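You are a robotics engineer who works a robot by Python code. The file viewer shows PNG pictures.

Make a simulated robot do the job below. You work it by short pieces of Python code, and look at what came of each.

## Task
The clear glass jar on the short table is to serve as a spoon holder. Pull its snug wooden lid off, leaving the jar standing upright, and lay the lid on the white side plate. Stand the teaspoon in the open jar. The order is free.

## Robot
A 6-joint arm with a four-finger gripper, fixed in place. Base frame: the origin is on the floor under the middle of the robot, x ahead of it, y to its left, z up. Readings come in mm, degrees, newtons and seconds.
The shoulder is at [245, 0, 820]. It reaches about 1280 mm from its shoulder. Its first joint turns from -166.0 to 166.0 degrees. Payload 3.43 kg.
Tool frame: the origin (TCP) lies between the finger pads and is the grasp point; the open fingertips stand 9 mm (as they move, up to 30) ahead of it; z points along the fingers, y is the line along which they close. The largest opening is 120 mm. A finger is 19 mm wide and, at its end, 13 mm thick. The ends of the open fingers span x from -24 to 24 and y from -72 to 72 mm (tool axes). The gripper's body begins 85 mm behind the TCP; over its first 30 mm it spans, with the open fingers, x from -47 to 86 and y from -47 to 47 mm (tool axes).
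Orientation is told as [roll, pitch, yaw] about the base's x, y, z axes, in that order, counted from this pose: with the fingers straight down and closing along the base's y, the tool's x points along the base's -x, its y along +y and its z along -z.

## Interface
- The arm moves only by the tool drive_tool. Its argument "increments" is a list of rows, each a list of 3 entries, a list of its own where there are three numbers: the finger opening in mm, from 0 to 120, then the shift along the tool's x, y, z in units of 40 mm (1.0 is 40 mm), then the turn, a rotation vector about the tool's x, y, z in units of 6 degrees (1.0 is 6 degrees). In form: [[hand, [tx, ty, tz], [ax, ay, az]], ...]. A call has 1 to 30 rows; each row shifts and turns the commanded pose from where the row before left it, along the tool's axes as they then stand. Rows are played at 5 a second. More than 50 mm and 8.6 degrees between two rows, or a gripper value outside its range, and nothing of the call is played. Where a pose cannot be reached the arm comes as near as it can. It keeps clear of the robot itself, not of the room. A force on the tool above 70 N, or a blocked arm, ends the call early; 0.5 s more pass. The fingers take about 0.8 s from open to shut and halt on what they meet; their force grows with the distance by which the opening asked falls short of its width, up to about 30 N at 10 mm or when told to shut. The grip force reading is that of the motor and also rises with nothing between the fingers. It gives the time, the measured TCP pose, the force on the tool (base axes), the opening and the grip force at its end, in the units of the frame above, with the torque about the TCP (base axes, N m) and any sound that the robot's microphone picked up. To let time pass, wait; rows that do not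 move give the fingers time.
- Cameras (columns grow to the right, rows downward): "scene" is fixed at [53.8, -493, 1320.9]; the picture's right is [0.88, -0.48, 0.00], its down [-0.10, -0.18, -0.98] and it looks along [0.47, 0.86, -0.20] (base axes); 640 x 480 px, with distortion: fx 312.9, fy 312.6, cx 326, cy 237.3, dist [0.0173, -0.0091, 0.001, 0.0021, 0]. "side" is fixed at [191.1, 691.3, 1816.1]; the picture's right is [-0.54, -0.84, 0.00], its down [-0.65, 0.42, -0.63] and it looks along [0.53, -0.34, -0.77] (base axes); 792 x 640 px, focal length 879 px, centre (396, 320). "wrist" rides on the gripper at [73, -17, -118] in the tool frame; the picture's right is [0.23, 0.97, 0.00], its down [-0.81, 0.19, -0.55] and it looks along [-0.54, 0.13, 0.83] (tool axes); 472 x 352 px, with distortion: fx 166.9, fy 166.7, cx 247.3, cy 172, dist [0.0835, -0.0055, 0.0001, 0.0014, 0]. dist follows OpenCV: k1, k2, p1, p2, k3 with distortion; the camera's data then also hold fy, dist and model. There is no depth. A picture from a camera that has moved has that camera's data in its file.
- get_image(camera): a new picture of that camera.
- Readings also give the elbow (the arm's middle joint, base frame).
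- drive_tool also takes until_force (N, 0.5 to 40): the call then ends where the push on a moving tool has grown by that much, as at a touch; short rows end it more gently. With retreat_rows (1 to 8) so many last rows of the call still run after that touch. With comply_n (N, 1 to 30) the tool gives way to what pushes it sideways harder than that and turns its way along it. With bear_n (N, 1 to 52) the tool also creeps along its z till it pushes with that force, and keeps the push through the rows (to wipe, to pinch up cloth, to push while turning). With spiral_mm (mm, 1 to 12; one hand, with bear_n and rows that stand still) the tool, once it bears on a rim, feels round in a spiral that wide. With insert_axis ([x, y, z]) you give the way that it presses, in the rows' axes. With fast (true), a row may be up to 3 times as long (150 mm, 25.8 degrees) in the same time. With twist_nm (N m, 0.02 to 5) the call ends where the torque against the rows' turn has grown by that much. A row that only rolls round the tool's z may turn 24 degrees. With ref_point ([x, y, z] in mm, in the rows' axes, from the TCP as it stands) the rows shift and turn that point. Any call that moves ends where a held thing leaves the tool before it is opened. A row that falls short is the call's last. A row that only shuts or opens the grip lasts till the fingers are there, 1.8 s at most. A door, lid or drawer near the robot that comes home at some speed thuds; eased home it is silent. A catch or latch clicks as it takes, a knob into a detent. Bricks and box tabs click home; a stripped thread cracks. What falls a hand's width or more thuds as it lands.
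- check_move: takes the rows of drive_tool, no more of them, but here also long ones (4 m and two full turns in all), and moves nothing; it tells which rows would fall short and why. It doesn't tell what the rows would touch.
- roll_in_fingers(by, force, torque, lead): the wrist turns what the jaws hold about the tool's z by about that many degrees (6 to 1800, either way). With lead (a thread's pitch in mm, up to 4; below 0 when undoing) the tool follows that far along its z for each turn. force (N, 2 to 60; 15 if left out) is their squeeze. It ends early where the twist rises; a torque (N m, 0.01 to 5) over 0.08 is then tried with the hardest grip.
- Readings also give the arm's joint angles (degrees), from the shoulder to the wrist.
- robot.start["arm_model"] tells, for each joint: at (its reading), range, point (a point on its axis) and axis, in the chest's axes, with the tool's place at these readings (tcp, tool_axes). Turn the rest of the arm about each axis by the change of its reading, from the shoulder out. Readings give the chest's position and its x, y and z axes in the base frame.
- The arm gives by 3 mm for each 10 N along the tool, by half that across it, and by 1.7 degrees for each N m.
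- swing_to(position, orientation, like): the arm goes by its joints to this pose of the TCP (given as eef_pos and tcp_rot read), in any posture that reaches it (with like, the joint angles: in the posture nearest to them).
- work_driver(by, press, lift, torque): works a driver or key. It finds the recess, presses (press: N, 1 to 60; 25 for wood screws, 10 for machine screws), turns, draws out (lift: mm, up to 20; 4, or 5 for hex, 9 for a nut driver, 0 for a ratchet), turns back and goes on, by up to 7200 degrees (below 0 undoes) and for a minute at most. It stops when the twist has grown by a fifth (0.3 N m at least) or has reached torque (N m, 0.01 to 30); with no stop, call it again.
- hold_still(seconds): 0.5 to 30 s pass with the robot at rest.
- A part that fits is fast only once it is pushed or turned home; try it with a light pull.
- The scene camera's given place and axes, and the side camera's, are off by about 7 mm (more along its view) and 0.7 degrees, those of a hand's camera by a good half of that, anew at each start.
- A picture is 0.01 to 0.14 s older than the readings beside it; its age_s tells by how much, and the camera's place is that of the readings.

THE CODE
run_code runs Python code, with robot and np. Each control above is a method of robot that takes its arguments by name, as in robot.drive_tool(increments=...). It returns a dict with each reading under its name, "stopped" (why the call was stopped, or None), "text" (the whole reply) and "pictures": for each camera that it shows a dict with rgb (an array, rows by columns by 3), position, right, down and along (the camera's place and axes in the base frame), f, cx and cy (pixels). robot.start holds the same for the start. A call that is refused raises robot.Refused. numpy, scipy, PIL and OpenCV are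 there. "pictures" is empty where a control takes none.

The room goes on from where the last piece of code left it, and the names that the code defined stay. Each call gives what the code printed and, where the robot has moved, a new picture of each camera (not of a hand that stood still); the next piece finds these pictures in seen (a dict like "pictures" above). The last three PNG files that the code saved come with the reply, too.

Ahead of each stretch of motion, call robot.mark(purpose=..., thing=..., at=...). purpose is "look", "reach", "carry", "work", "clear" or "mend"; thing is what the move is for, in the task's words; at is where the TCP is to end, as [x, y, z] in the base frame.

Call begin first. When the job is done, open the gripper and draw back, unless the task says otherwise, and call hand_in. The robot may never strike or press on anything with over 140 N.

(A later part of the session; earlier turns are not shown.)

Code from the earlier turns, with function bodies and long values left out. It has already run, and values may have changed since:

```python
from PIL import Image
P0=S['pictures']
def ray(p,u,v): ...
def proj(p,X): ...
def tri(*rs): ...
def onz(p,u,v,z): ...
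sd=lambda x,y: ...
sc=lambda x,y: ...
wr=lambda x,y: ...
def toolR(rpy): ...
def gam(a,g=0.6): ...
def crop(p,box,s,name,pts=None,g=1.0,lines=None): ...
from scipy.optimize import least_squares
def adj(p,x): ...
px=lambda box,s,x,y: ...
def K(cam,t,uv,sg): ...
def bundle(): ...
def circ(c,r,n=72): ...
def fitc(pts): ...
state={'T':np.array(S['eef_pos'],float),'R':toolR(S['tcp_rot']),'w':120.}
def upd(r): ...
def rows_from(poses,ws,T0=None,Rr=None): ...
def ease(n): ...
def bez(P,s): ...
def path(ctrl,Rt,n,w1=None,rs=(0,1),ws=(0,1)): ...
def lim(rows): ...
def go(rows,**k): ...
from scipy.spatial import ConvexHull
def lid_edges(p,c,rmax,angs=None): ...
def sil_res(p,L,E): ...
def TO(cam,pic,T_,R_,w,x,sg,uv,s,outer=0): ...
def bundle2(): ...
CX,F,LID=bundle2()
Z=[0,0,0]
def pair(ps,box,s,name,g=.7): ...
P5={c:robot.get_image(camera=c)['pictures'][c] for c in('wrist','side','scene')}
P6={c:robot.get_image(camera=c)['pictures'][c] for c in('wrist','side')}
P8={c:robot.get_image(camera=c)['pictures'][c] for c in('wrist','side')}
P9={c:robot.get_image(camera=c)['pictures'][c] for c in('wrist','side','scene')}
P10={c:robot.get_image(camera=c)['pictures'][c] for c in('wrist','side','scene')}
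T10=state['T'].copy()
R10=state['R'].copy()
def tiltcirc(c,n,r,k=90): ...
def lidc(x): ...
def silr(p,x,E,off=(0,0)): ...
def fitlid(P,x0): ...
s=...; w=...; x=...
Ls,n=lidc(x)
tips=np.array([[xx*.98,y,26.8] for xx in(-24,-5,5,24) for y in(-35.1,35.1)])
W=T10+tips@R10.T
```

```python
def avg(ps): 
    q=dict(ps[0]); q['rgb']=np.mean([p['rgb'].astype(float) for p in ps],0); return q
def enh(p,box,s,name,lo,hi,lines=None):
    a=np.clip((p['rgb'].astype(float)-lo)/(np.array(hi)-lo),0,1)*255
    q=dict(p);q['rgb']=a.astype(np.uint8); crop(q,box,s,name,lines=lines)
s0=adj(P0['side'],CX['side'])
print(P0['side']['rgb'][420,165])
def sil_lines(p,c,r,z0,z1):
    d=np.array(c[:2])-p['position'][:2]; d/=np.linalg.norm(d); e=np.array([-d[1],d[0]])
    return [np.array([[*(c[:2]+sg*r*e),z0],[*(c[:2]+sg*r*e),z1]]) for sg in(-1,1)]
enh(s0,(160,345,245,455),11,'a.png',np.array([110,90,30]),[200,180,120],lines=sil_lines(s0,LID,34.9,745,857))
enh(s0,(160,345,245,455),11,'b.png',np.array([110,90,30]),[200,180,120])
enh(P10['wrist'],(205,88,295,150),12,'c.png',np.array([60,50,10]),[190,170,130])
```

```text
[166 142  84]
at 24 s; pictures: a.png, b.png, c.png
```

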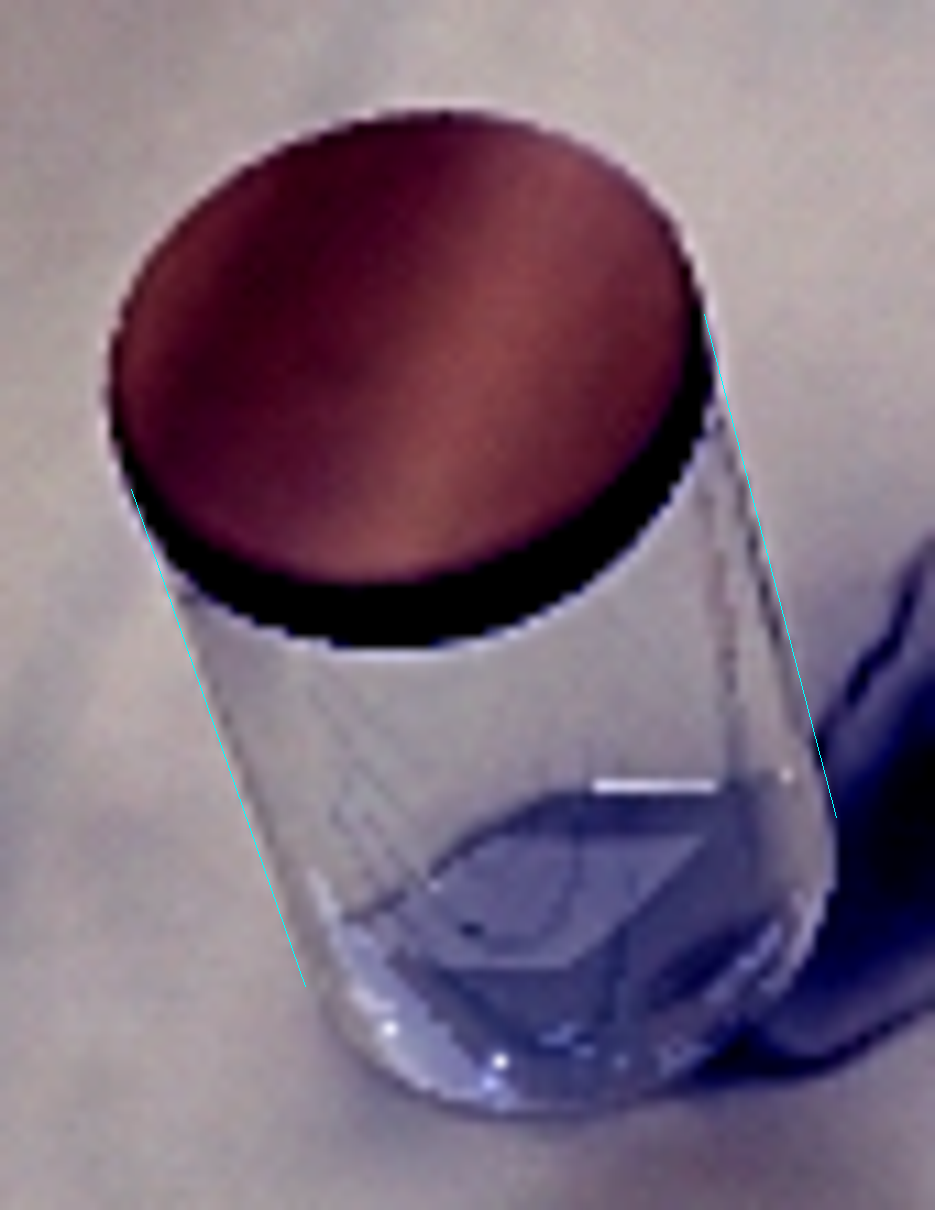

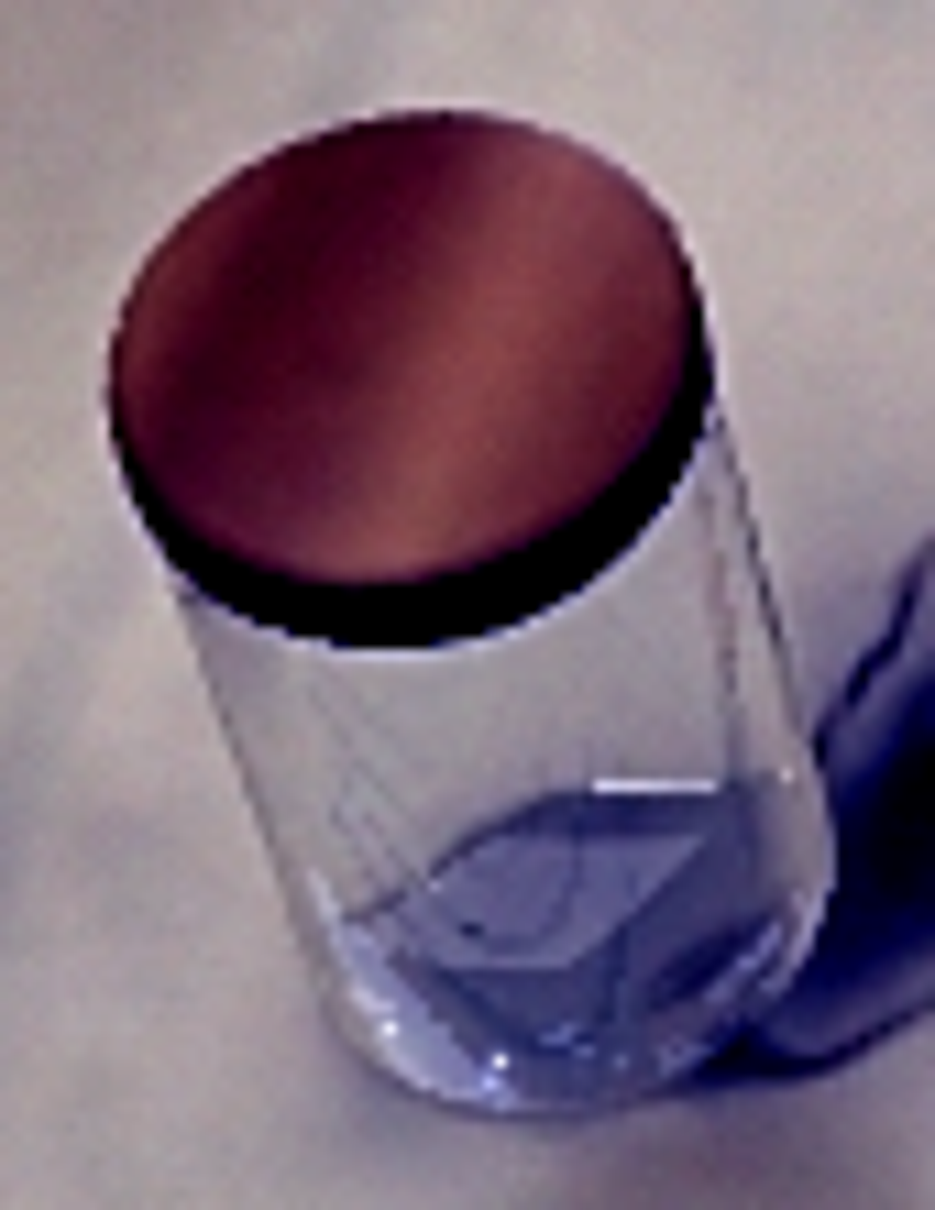

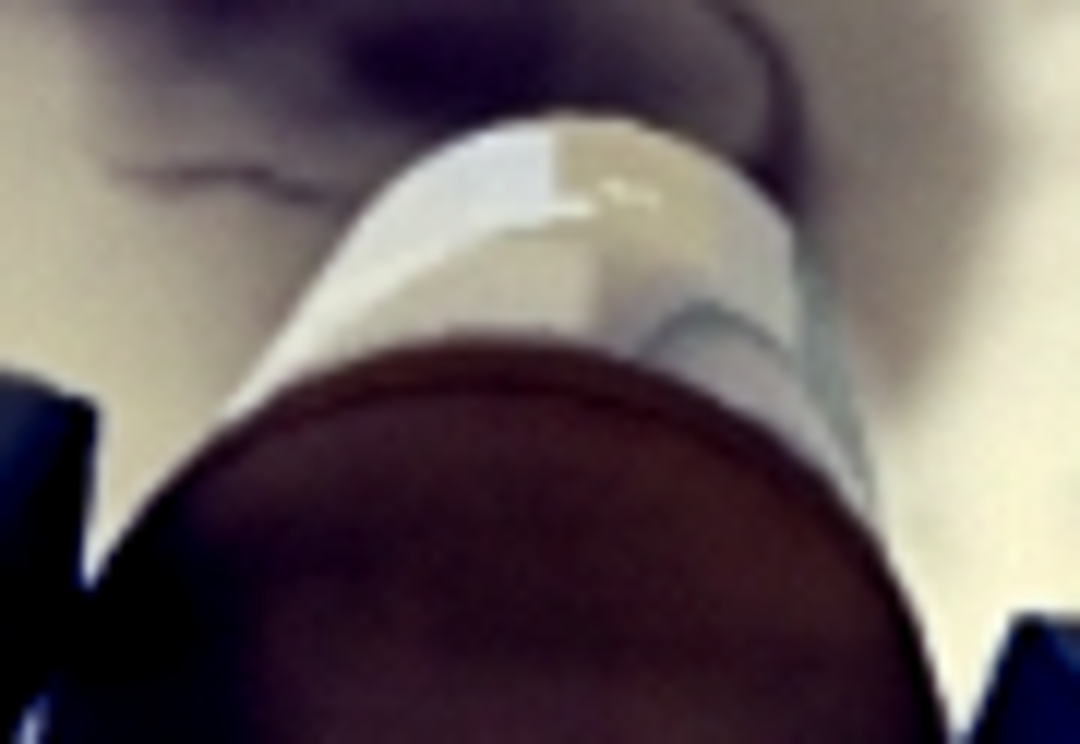

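```python
robot.mark(purpose="mend",thing="wooden lid",at=[895,545,888])
rows=[[58,[0,-.5/40,-.45/40],[-4/18,0,0]]]*3+[[58,Z,Z]]+[[79,Z,[-1/12,0,0]]]*2+[[79,Z,[-1/6,0,0]]]*4
r=go(rows,ref_point=[0,0,25])
P11={c:robot.get_image(camera=c)['pictures'][c] for c in('wrist','side')}
T11=state['T'].copy();R11=state['R'].copy()
w=adj(P11['wrist'],CX['wrist'])
E=lid_edges(P11['wrist'],(245.5,153),37)
o=least_squares(lambda x:sil_res(w,[*x,LID[3],LID[4]],E),LID[:3],loss='soft_l1',f_scale=.3)
print(o.x, R11.T@(o.x-T11), np.abs(o.fun).max())
pair([P0['side'],P11['side']],(150,330,250,460),7,'a.png')
crop(w,(130,100,370,290),5,'b.png',np.array([T11+R11@np.array([23.5,y,z]) for y in(-40.2,40.2) for z in range(-45,26,10)]),.5)
```

```text
{'stopped': None, 'clock': 26.1, 'eef_pos': [894.6, 542.6, 887.5], 'tcp_rot': [0.2, 0.4, 30.3], 'ft_force': [-0.9, 0.1, -0.9], 'moment': [0.0, 0.0, 0.0], 'gripper_width': 78.7, 'finger_force': 0.4, 'joint angles': [-40.5, 37.2, 0.0, 99.6, -0.3, 89.8, 10.2], "joints allow a turn about the tool's z of": [160.0, -180.0]}
[894.03816948 548.79740131 868.72944201] [-2.77265596  5.56877791 18.77121135] 4.419627305264299
at 26 s; pictures: scene, wrist, side, a.png, b.png
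```

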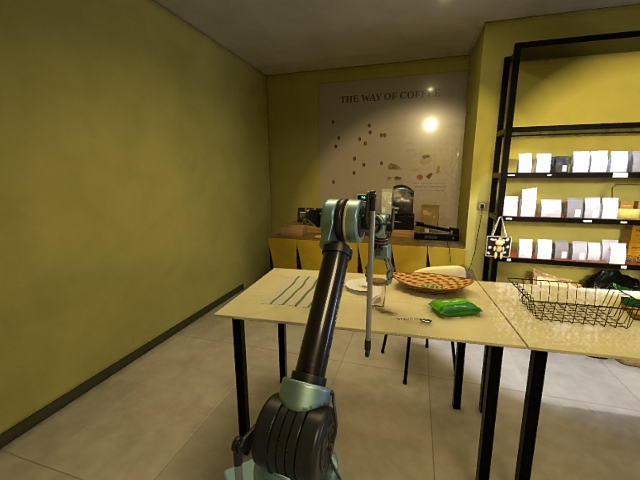

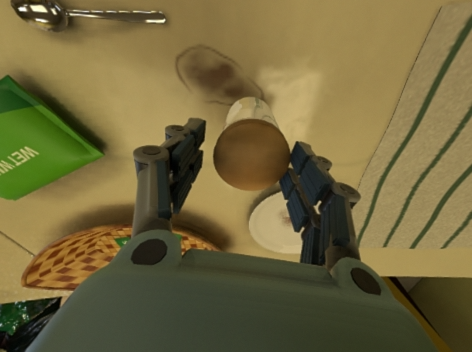

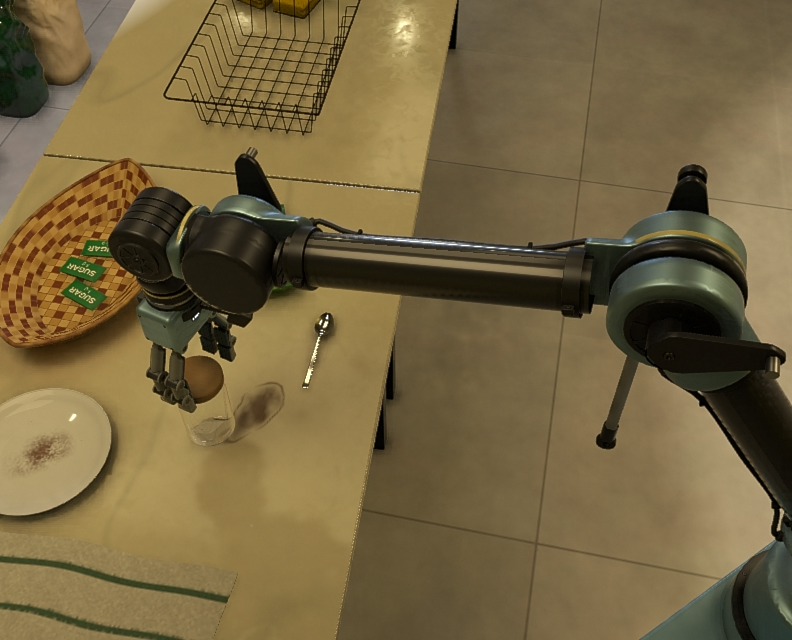

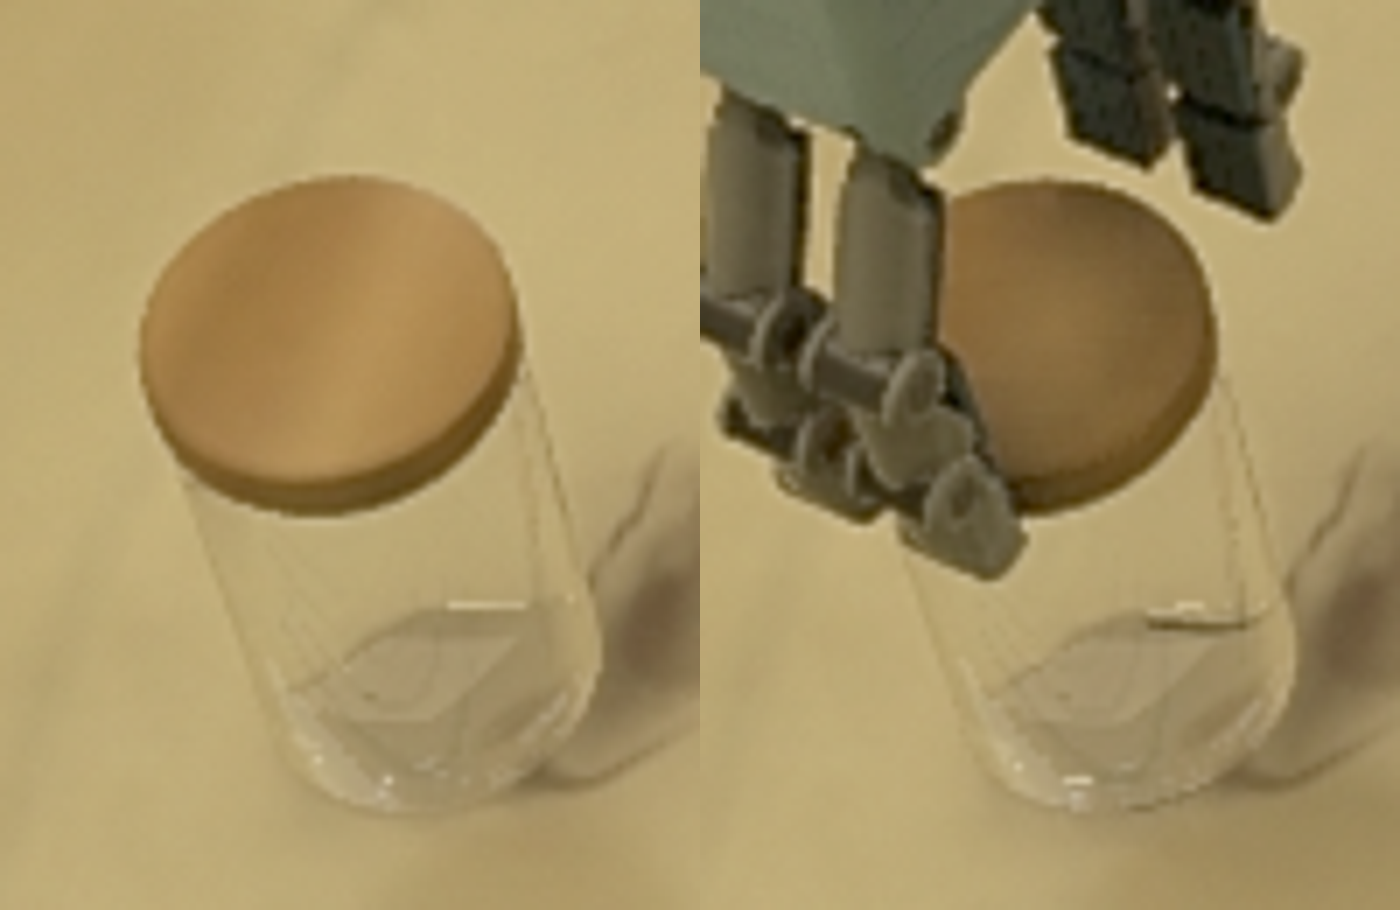

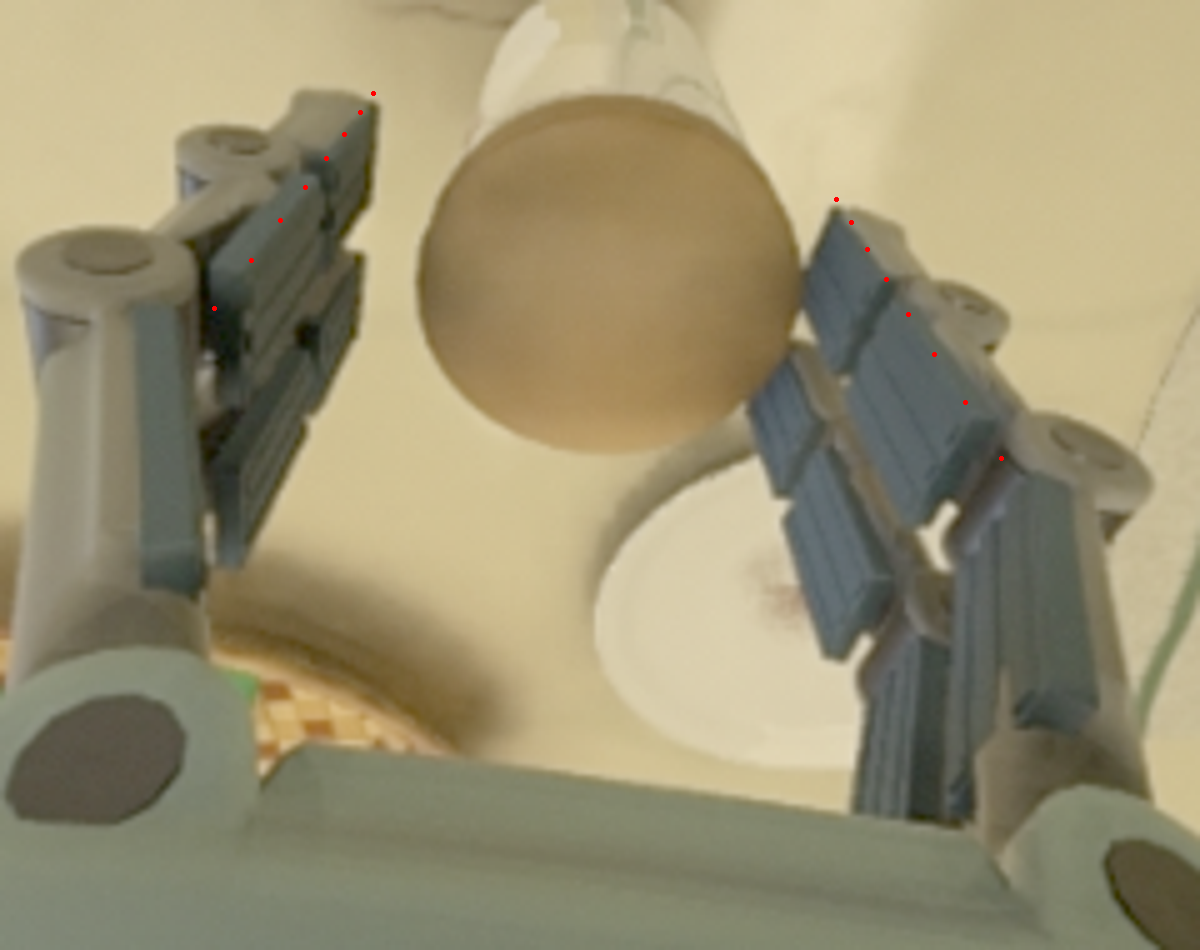

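```python
robot.mark(purpose="reach",thing="wooden lid",at=[894,548,842])
rows=[[79,[-1.6/40,3.5/40,2/40],Z],[79,[-.9/40,1.8/40,8/40],Z],[75,[0,0,13/40],Z],[75,[0,0,13/40],Z],[75,[0,0,7/40],Z],[75,[0,0,2/40],Z]]
r=go(rows)
P12={c:robot.get_image(camera=c)['pictures'][c] for c in('wrist','side')}
T12=state['T'].copy();R12=state['R'].copy()
w=adj(P12['wrist'],CX['wrist'])
c=proj(w,[894,548.8,864])[0]; print(c)
E=lid_edges(P12['wrist'],c,48,list(range(55,126,5))+list(range(225,316,5)))
o=least_squares(lambda x:sil_res(w,[*x,LID[3],LID[4]],E),LID[:3],loss='soft_l1',f_scale=.3)
print(o.x, R12.T@(o.x-T12), np.abs(o.fun).round(1))
crop(w,(130,80,370,270),5,'b.png',None,.5,lines=[circ(o.x,LID[3]),circ(o.x-[0,0,11.2],LID[3])])
```

```text
{'stopped': None, 'clock': 27.6, 'eef_pos': [892.1, 550.5, 842.6], 'tcp_rot': [0.2, 0.5, 30.2], 'ft_force': [0.3, -1.0, 0.1], 'moment': [-0.01, 0.01, 0.0], 'gripper_width': 74.7, 'finger_force': 0.0, 'joint angles': [-40.9, 38.9, 0.0, 104.4, -0.3, 89.9, 10.6], "joints allow a turn about the tool's z of": [160.0, -180.0]}
[244.75392413 185.6553403 ]
[892.66346158 548.67601251 869.15400315] [  0.66222451  -1.76717338 -26.55556551] [0.3 0.1 0.3 0.1 0.3 3.3 8.1 0.1 0.3 0.1 0.  0.1 0.3 0.  0.1 0.1 0.  0.2
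 0.  0.  0.3 0.4 1.  0.4 0.1 0.3 0.  0.1 0.  0.2 0.  0.1 0.1 0.3]
at 28 s; pictures: scene, wrist, side, b.png
```

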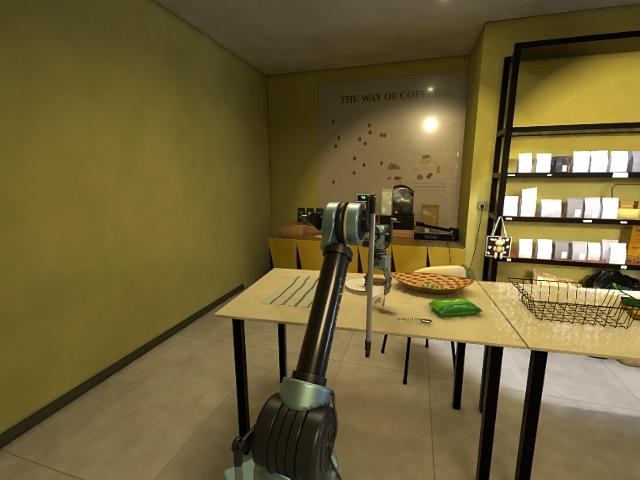

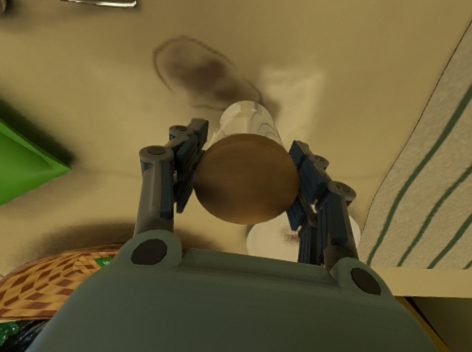

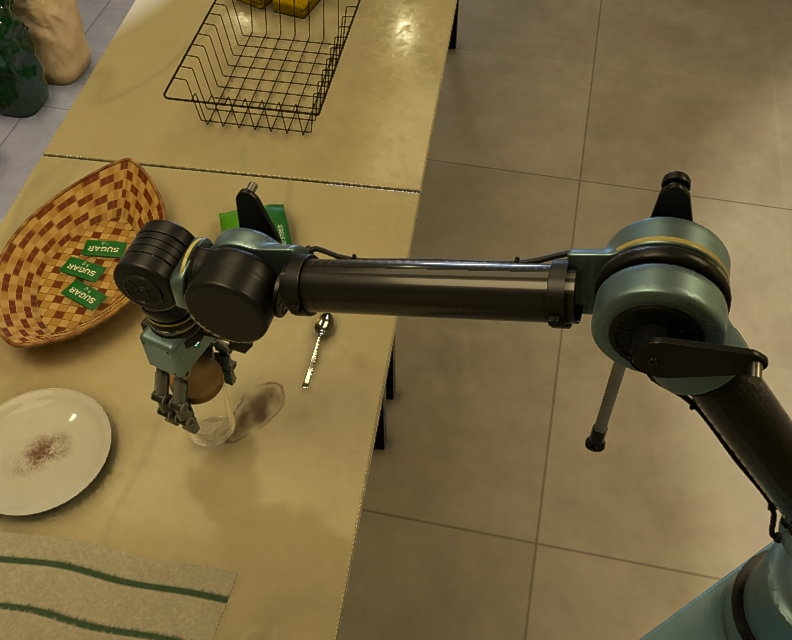

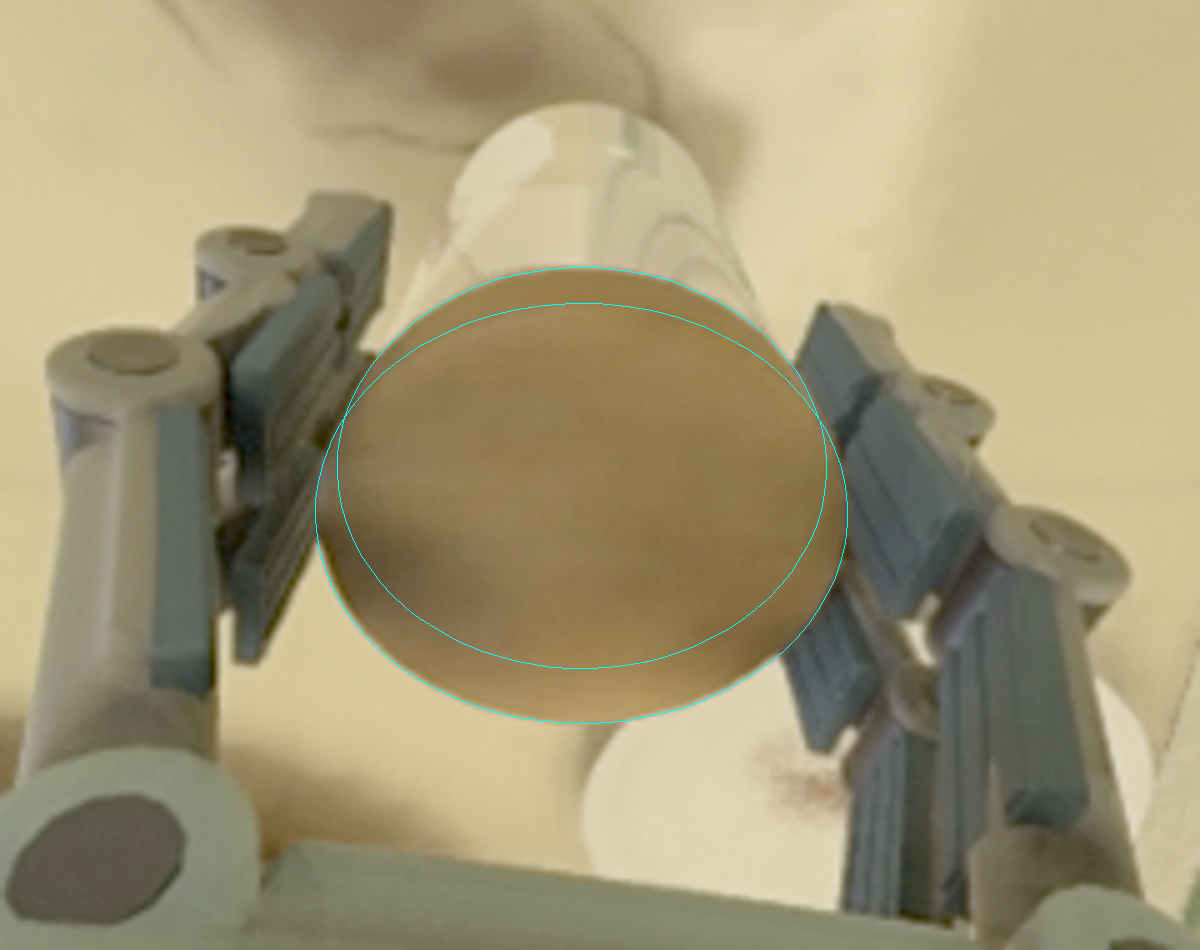

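```python
robot.mark(purpose="work",thing="wooden lid",at=[893,549,925])
rows=[[75,[0,-.7/40,-42/40],Z],[40,[0,0,-41/40],Z],[40,Z,Z],[40,Z,Z],[40,Z,Z],[40,Z,Z]]
r=go(rows); print(r['text'])
P13={c:robot.get_image(camera=c)['pictures'][c] for c in('wrist','side','scene')}
pair([P0['side'],P13['side']],(140,300,250,460),6,'a.png')
crop(P13['wrist'],(130,60,370,270),5,'b.png',None,.5)
pair([P0['scene'],P13['scene']],(355,245,405,320),12,'c.png')
```

```text
{'stopped': None, 'clock': 28.9, 'eef_pos': [896.1, 548.8, 925.8], 'tcp_rot': [0.2, 0.5, 30.2], 'ft_force': [-0.1, -0.2, -2.5], 'mean force': [-0.01, 0.42, -2.04], 'moment': [-0.02, 0.01, 0.02], 'gripper_width': 68.7, 'finger_force': 30.2, 'joint angles': [-40.8, 37.1, 0.0, 94.7, -0.2, 89.9, 10.6], "joints allow a turn about the tool's z of": [160.0, -180.0]}
clock: 28.9
eef_pos: [896.1, 548.8, 925.8]
tcp_rot: [0.2, 0.5, 30.2]
ft_force: [-0.1, -0.2, -2.5]
mean force: [-0.01, 0.42, -2.04]
moment: [-0.02, 0.01, 0.02]
gripper_width: 68.7
finger_force: 30.2
joint angles: [-40.8, 37.1, 0.0, 94.7, -0.2, 89.9, 10.6]
elbow: [471.7, 196.7, 1216.6]
joints allow a turn about the tool's z of: [160.0, -180.0]
chest position: [255.5, 0.1, 816.8]
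chest axes: [[0.9999, 0.0, -0.0135], [0.0, 1.0, -0.0001], [0.0135, 0.0001, 0.9999]]
at 29 s; pictures: scene, wrist, side, a.png, b.png, c.png
```

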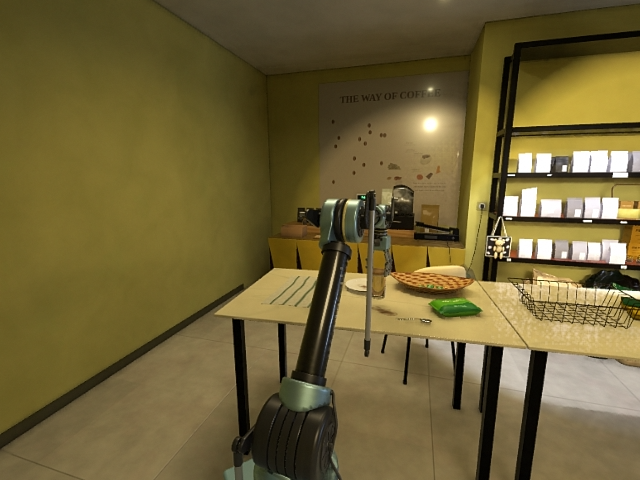

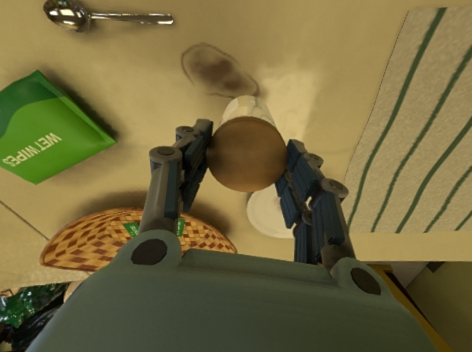

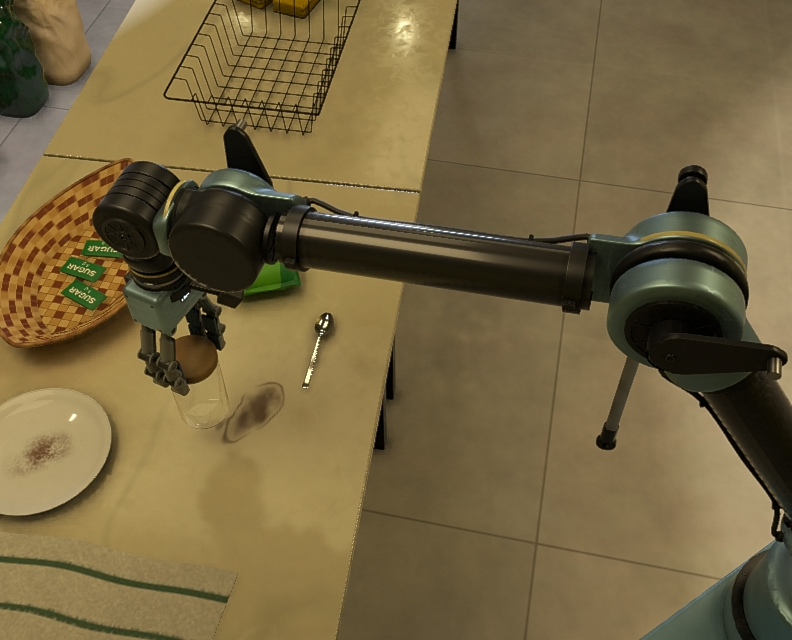

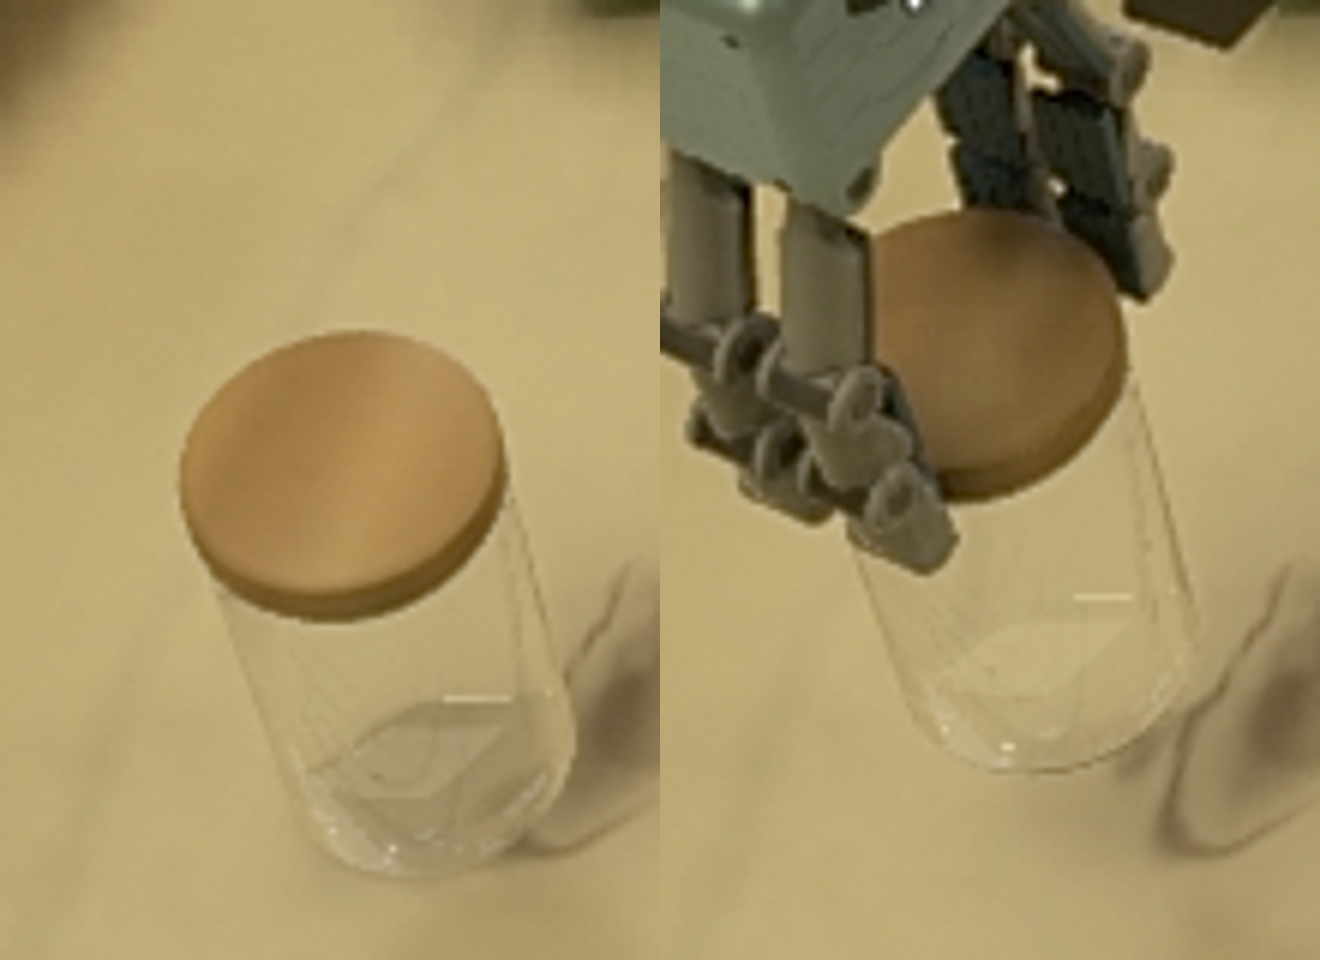

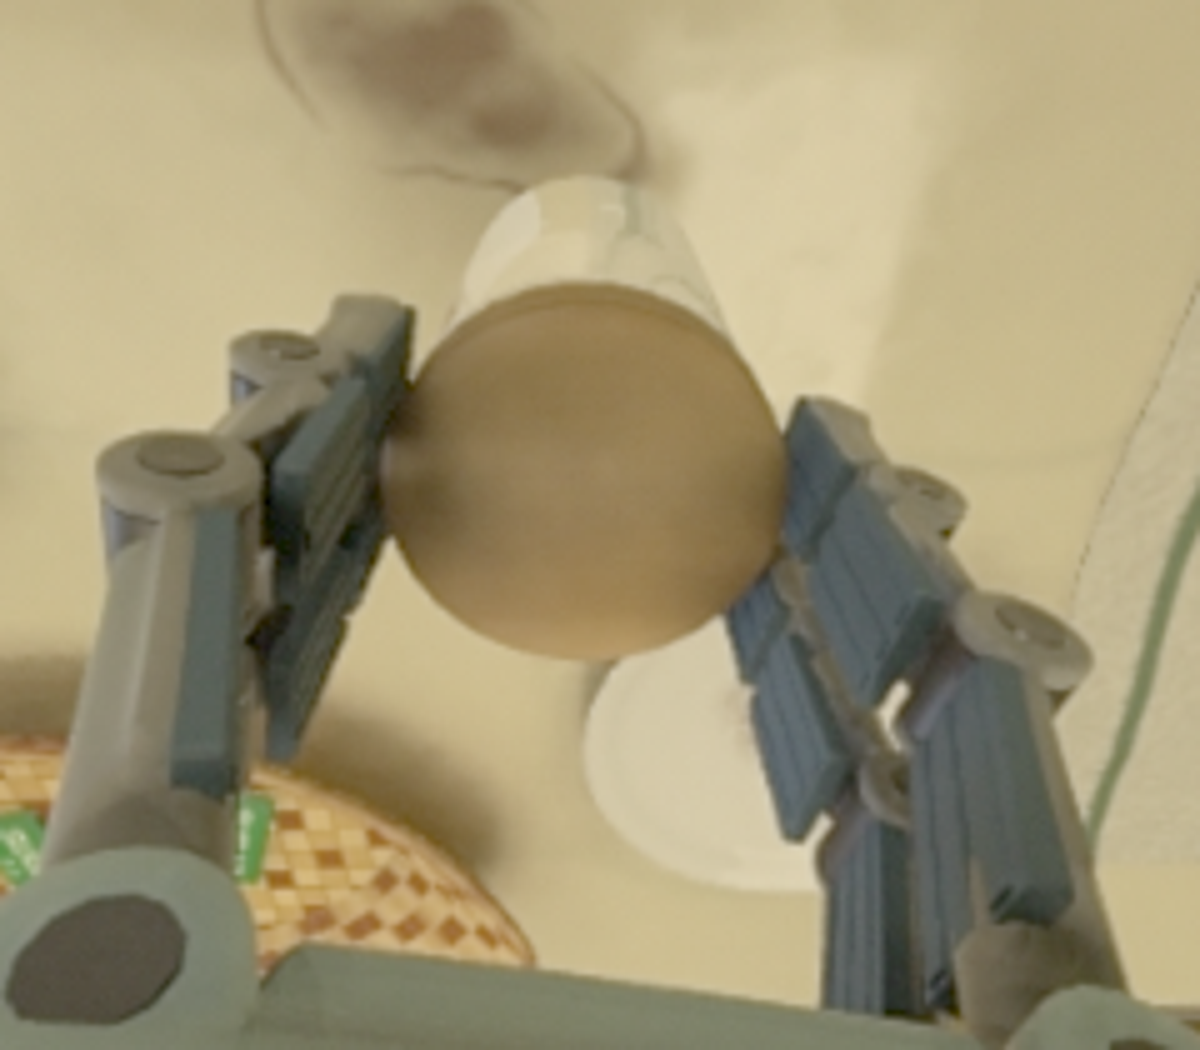

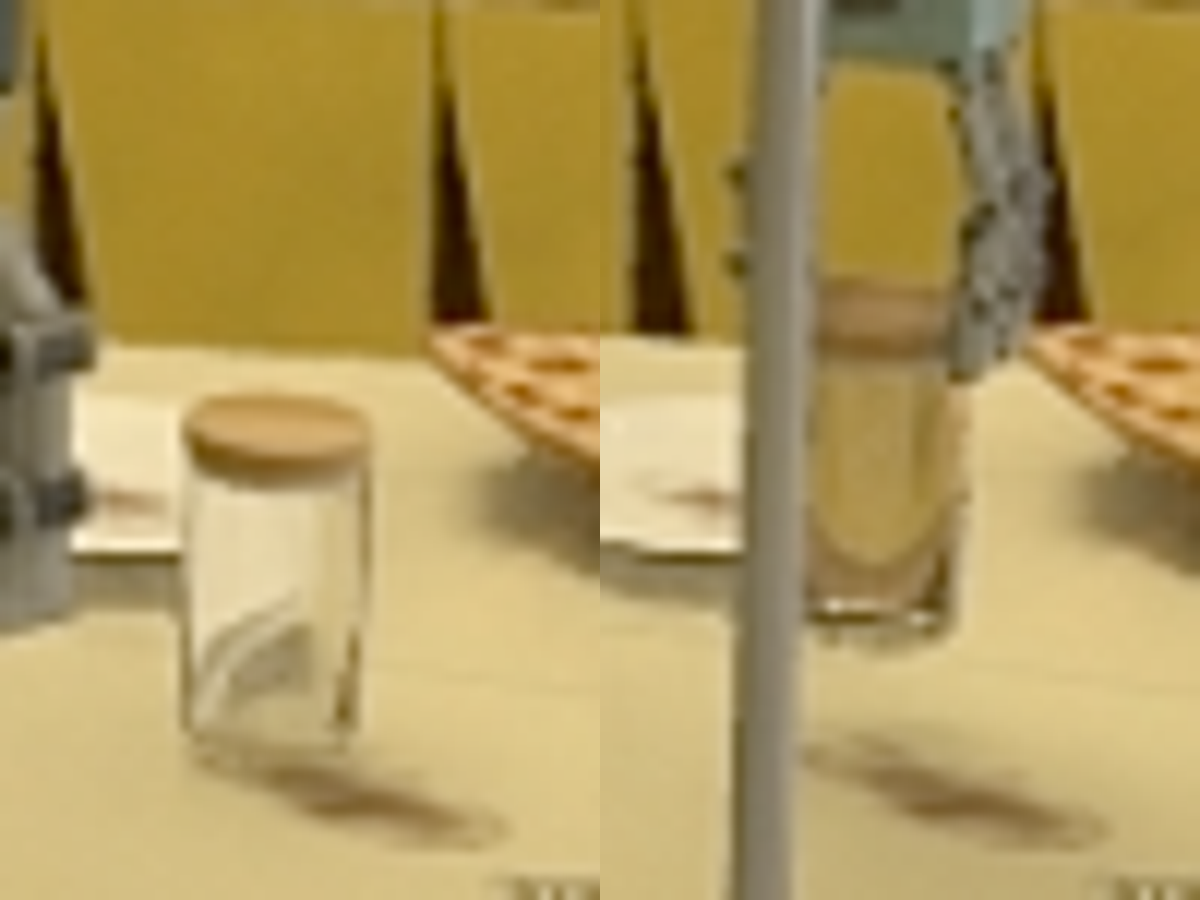

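```python
T13=state['T'].copy();R13=state['R'].copy()
def side_lid(P,x0):
    s=adj(P['side'],CX['side']); c=proj(s,np.array(x0)-[0,0,5])[0]
    Es=lid_edges(P['side'],c,25,list(range(-20,86,5))+list(range(235,256,5)))
    o=least_squares(lambda x:sil_res(s,[x[0],x[1],x0[2],LID[3],LID[4]],Es),x0[:2],loss='soft_l1',f_scale=.2)
    return s,np.array([*o.x,x0[2]])
ims=[]
for P,z in((P11,868.2),(P5,876),(P13,910.5)):
    s,L=side_lid(P,[893,547,z]); print(L)
    c=proj(s,L-[0,0,124])[0]; box=(int(c[0])-32,int(c[1])-25,int(c[0])+32,int(c[1])+30)
    enh(s,box,8,'t.png',np.array([110,90,30]),[200,180,120],lines=[circ(L-[0,0,122],36)])
    ims.append(Image.open('t.png').copy())
o=Image.new('RGB',(512*3,440))
for i,m in enumerate(ims): o.paste(m,(512*i,0))
o.save('a.png')
pair([P5['wrist'],P13['wrist']],(205,88,285,135),9,'b.png',1.1)
```

```text
[892.88644829 548.97995373 868.2       ]
[893.9127262  547.38806345 876.        ]
[894.94638166 549.14793259 910.5       ]
at 29 s; pictures: t.png, a.png, b.png
```

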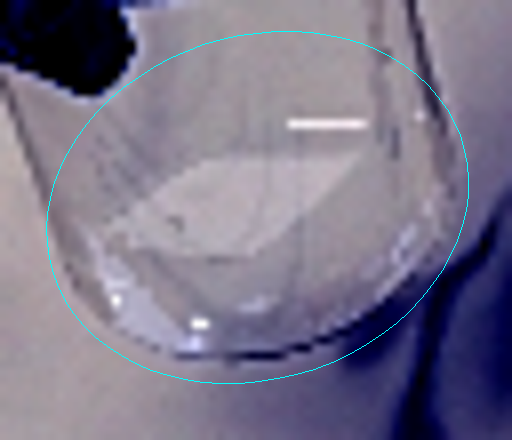

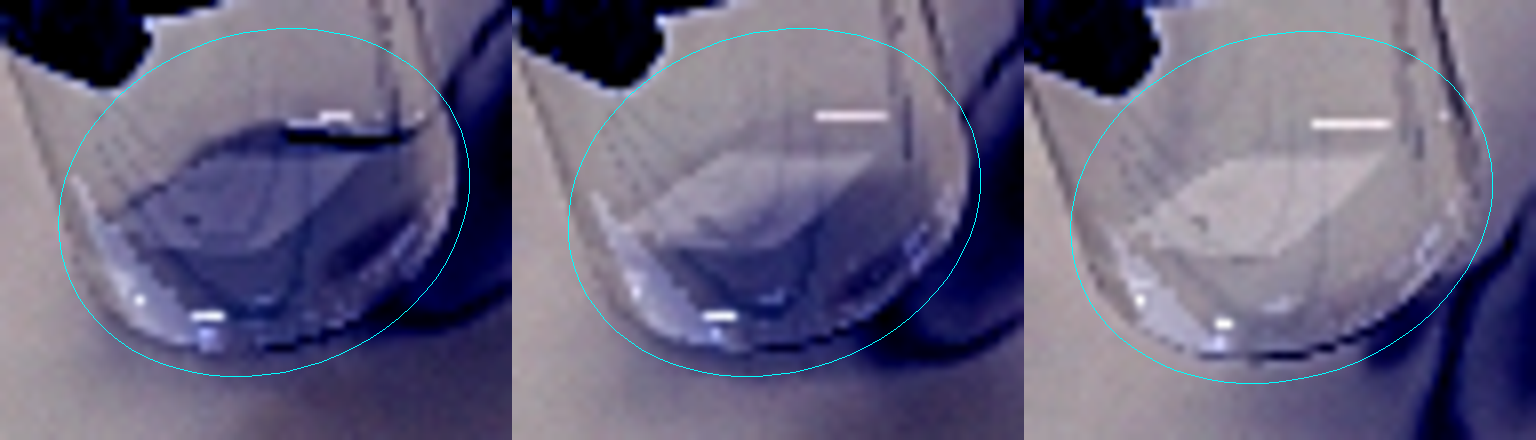

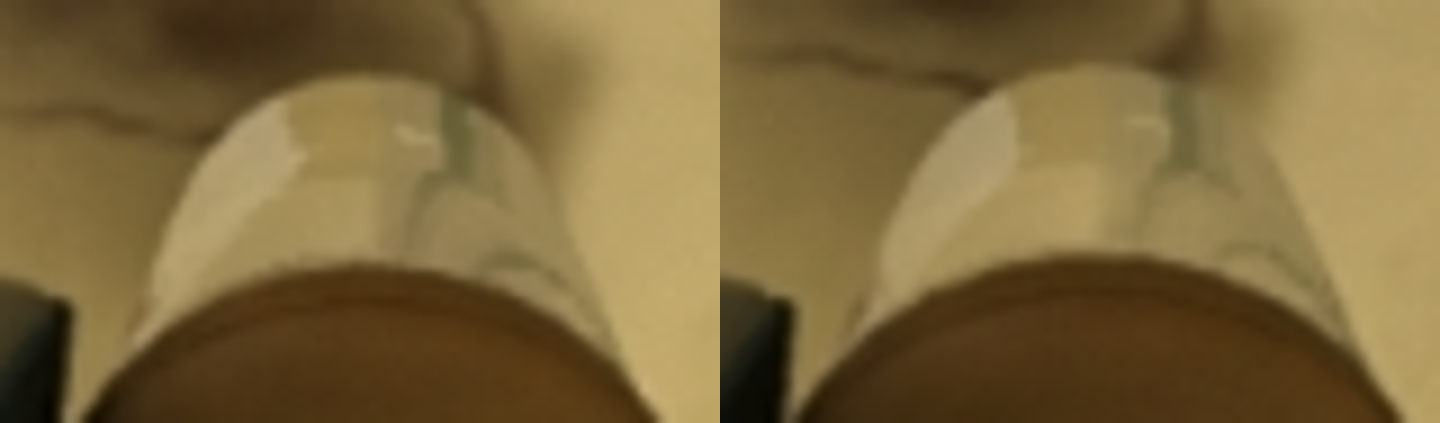

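```python
w=adj(P13['wrist'],CX['wrist'])
E=lid_edges(P13['wrist'],(246,153),37,list(range(55,126,5))+list(range(235,316,5)))
o=least_squares(lambda x:sil_res(w,[*x,LID[3],LID[4]],E),[895,549,910],loss='soft_l1',f_scale=.3)
print('lid in tool',R13.T@(o.x-T13))
robot.mark(purpose="work",thing="wooden lid",at=[893,549,880])
r=go([[40,[0,0,d/40],Z] for d in(6,12,12,7)])
r=go([[40,[0,0,1.5/40],Z]]*8,until_force=7)
r=upd(robot.hold_still(seconds=.6))
```

```text
lid in tool [ 0.37061347  1.38342697 11.04054511]
{'stopped': None, 'clock': 30.1, 'eef_pos': [894.6, 549.4, 887.3], 'tcp_rot': [0.2, 0.5, 30.2], 'ft_force': [0.6, -0.5, -2.9], 'moment': [0.0, 0.01, 0.0], 'gripper_width': 68.7, 'finger_force': 29.6, 'joint angles': [-40.8, 37.7, 0.0, 99.3, -0.2, 89.9, 10.5], "joints allow a turn about the tool's z of": [160.0, -180.0]}
{'stopped': "stopped in row 8: the force on the tool changed by as much as was asked; the commanded pose now lies on the row's line, as far along as the tool got", 'clock': 32.3, 'eef_pos': [894.0, 548.0, 882.0], 'tcp_rot': [0.2, 0.5, 30.2], 'ft_force': [-0.7, -0.3, -1.5], 'moment': [-0.01, -0.03, 0.02], 'gripper_width': 68.7, 'finger_force': 29.6, 'joint angles': [-40.8, 37.8, 0.0, 100.0, -0.2, 89.9, 10.6], "joints allow a turn about the tool's z of": [160.0, -180.0], 'stopped in row 8': "the force on the tool changed by as much as was asked; the commanded pose now lies on the row's line, as far along as the tool got"}
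{'stopped': None, 'clock': 32.9, 'eef_pos': [894.0, 548.0, 882.0], 'tcp_rot': [0.2, 0.5, 30.2], 'ft_force': [0.4, 0.1, -1.4], 'mean force': [-0.18, 0.43, -1.8], 'moment': [0.0, 0.03, 0.0], 'gripper_width': 68.7, 'finger_force': 29.7, 'joint angles': [-40.8, 37.8, 0.0, 100.0, -0.2, 89.9, 10.6]}
at 33 s; pictures: scene, wrist, side
```

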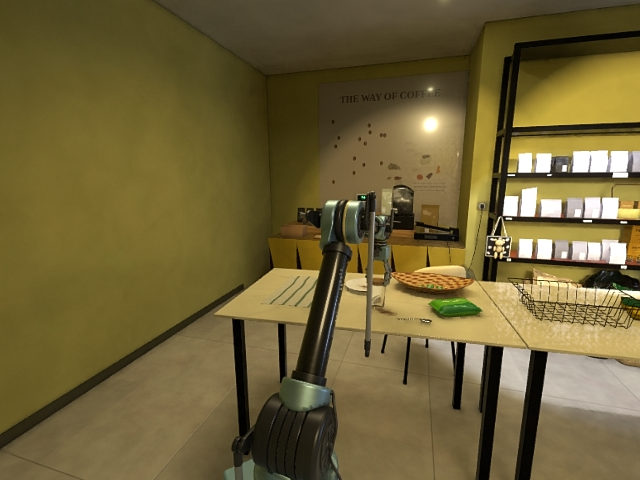

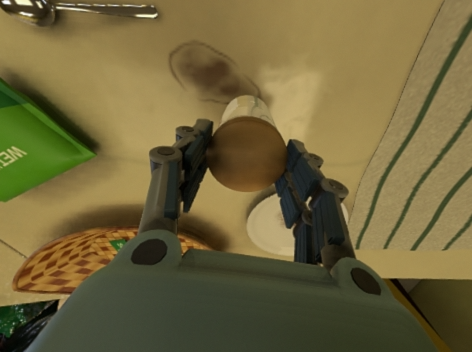

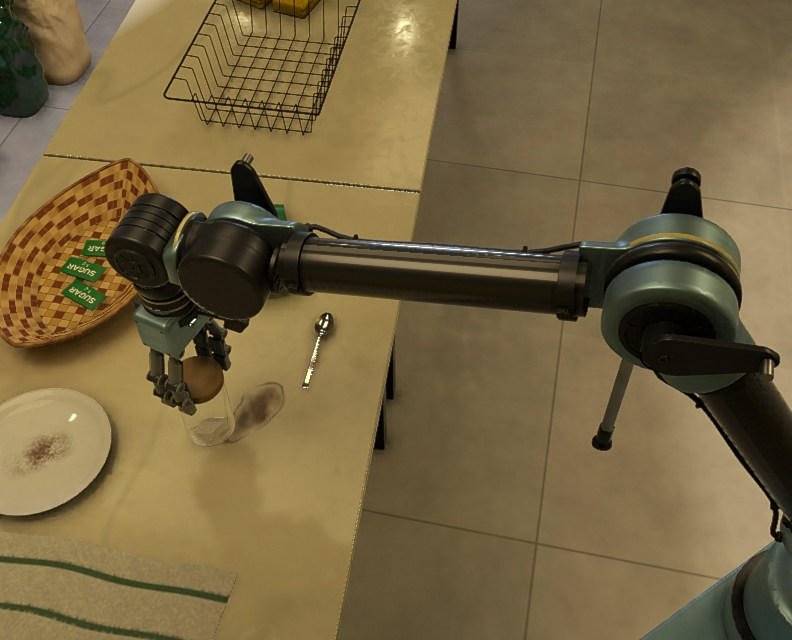

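```python
rows=[[40,[0,0,1.1/40],Z]]*2+[[40,[0,-1.3/40,0],[1/6,0,0]]]*3+[[40,Z,[1/6,0,0]]]*5+[[40,Z,Z]]*4
r=go(rows,ref_point=[0,-35,12.5])
P14={c:robot.get_image(camera=c)['pictures'][c] for c in('wrist','side','scene')}
pair([P0['side'],P14['side']],(150,330,250,460),7,'a.png')
pair([P13['wrist'],P14['wrist']],(185,80,315,210),5,'b.png')
pair([P0['scene'],P14['scene']],(355,255,405,320),12,'c.png')
```

```text
{'stopped': None, 'clock': 35.7, 'eef_pos': [894.4, 546.5, 880.1], 'tcp_rot': [-7.0, 0.5, 30.3], 'ft_force': [-1.8, 0.4, 11.5], 'mean force': [-1.64, 0.57, 11.51], 'moment': [0.47, 0.31, 0.04], 'gripper_width': 68.7, 'finger_force': 30.2, 'joint angles': [-42.7, 38.6, 0.0, 100.0, -7.2, 91.4, 12.3], "joints allow a turn about the tool's z of": [160.0, -180.0], 'heard': 'pop'}
at 36 s; pictures: scene, wrist, side, a.png, b.png, c.png
```

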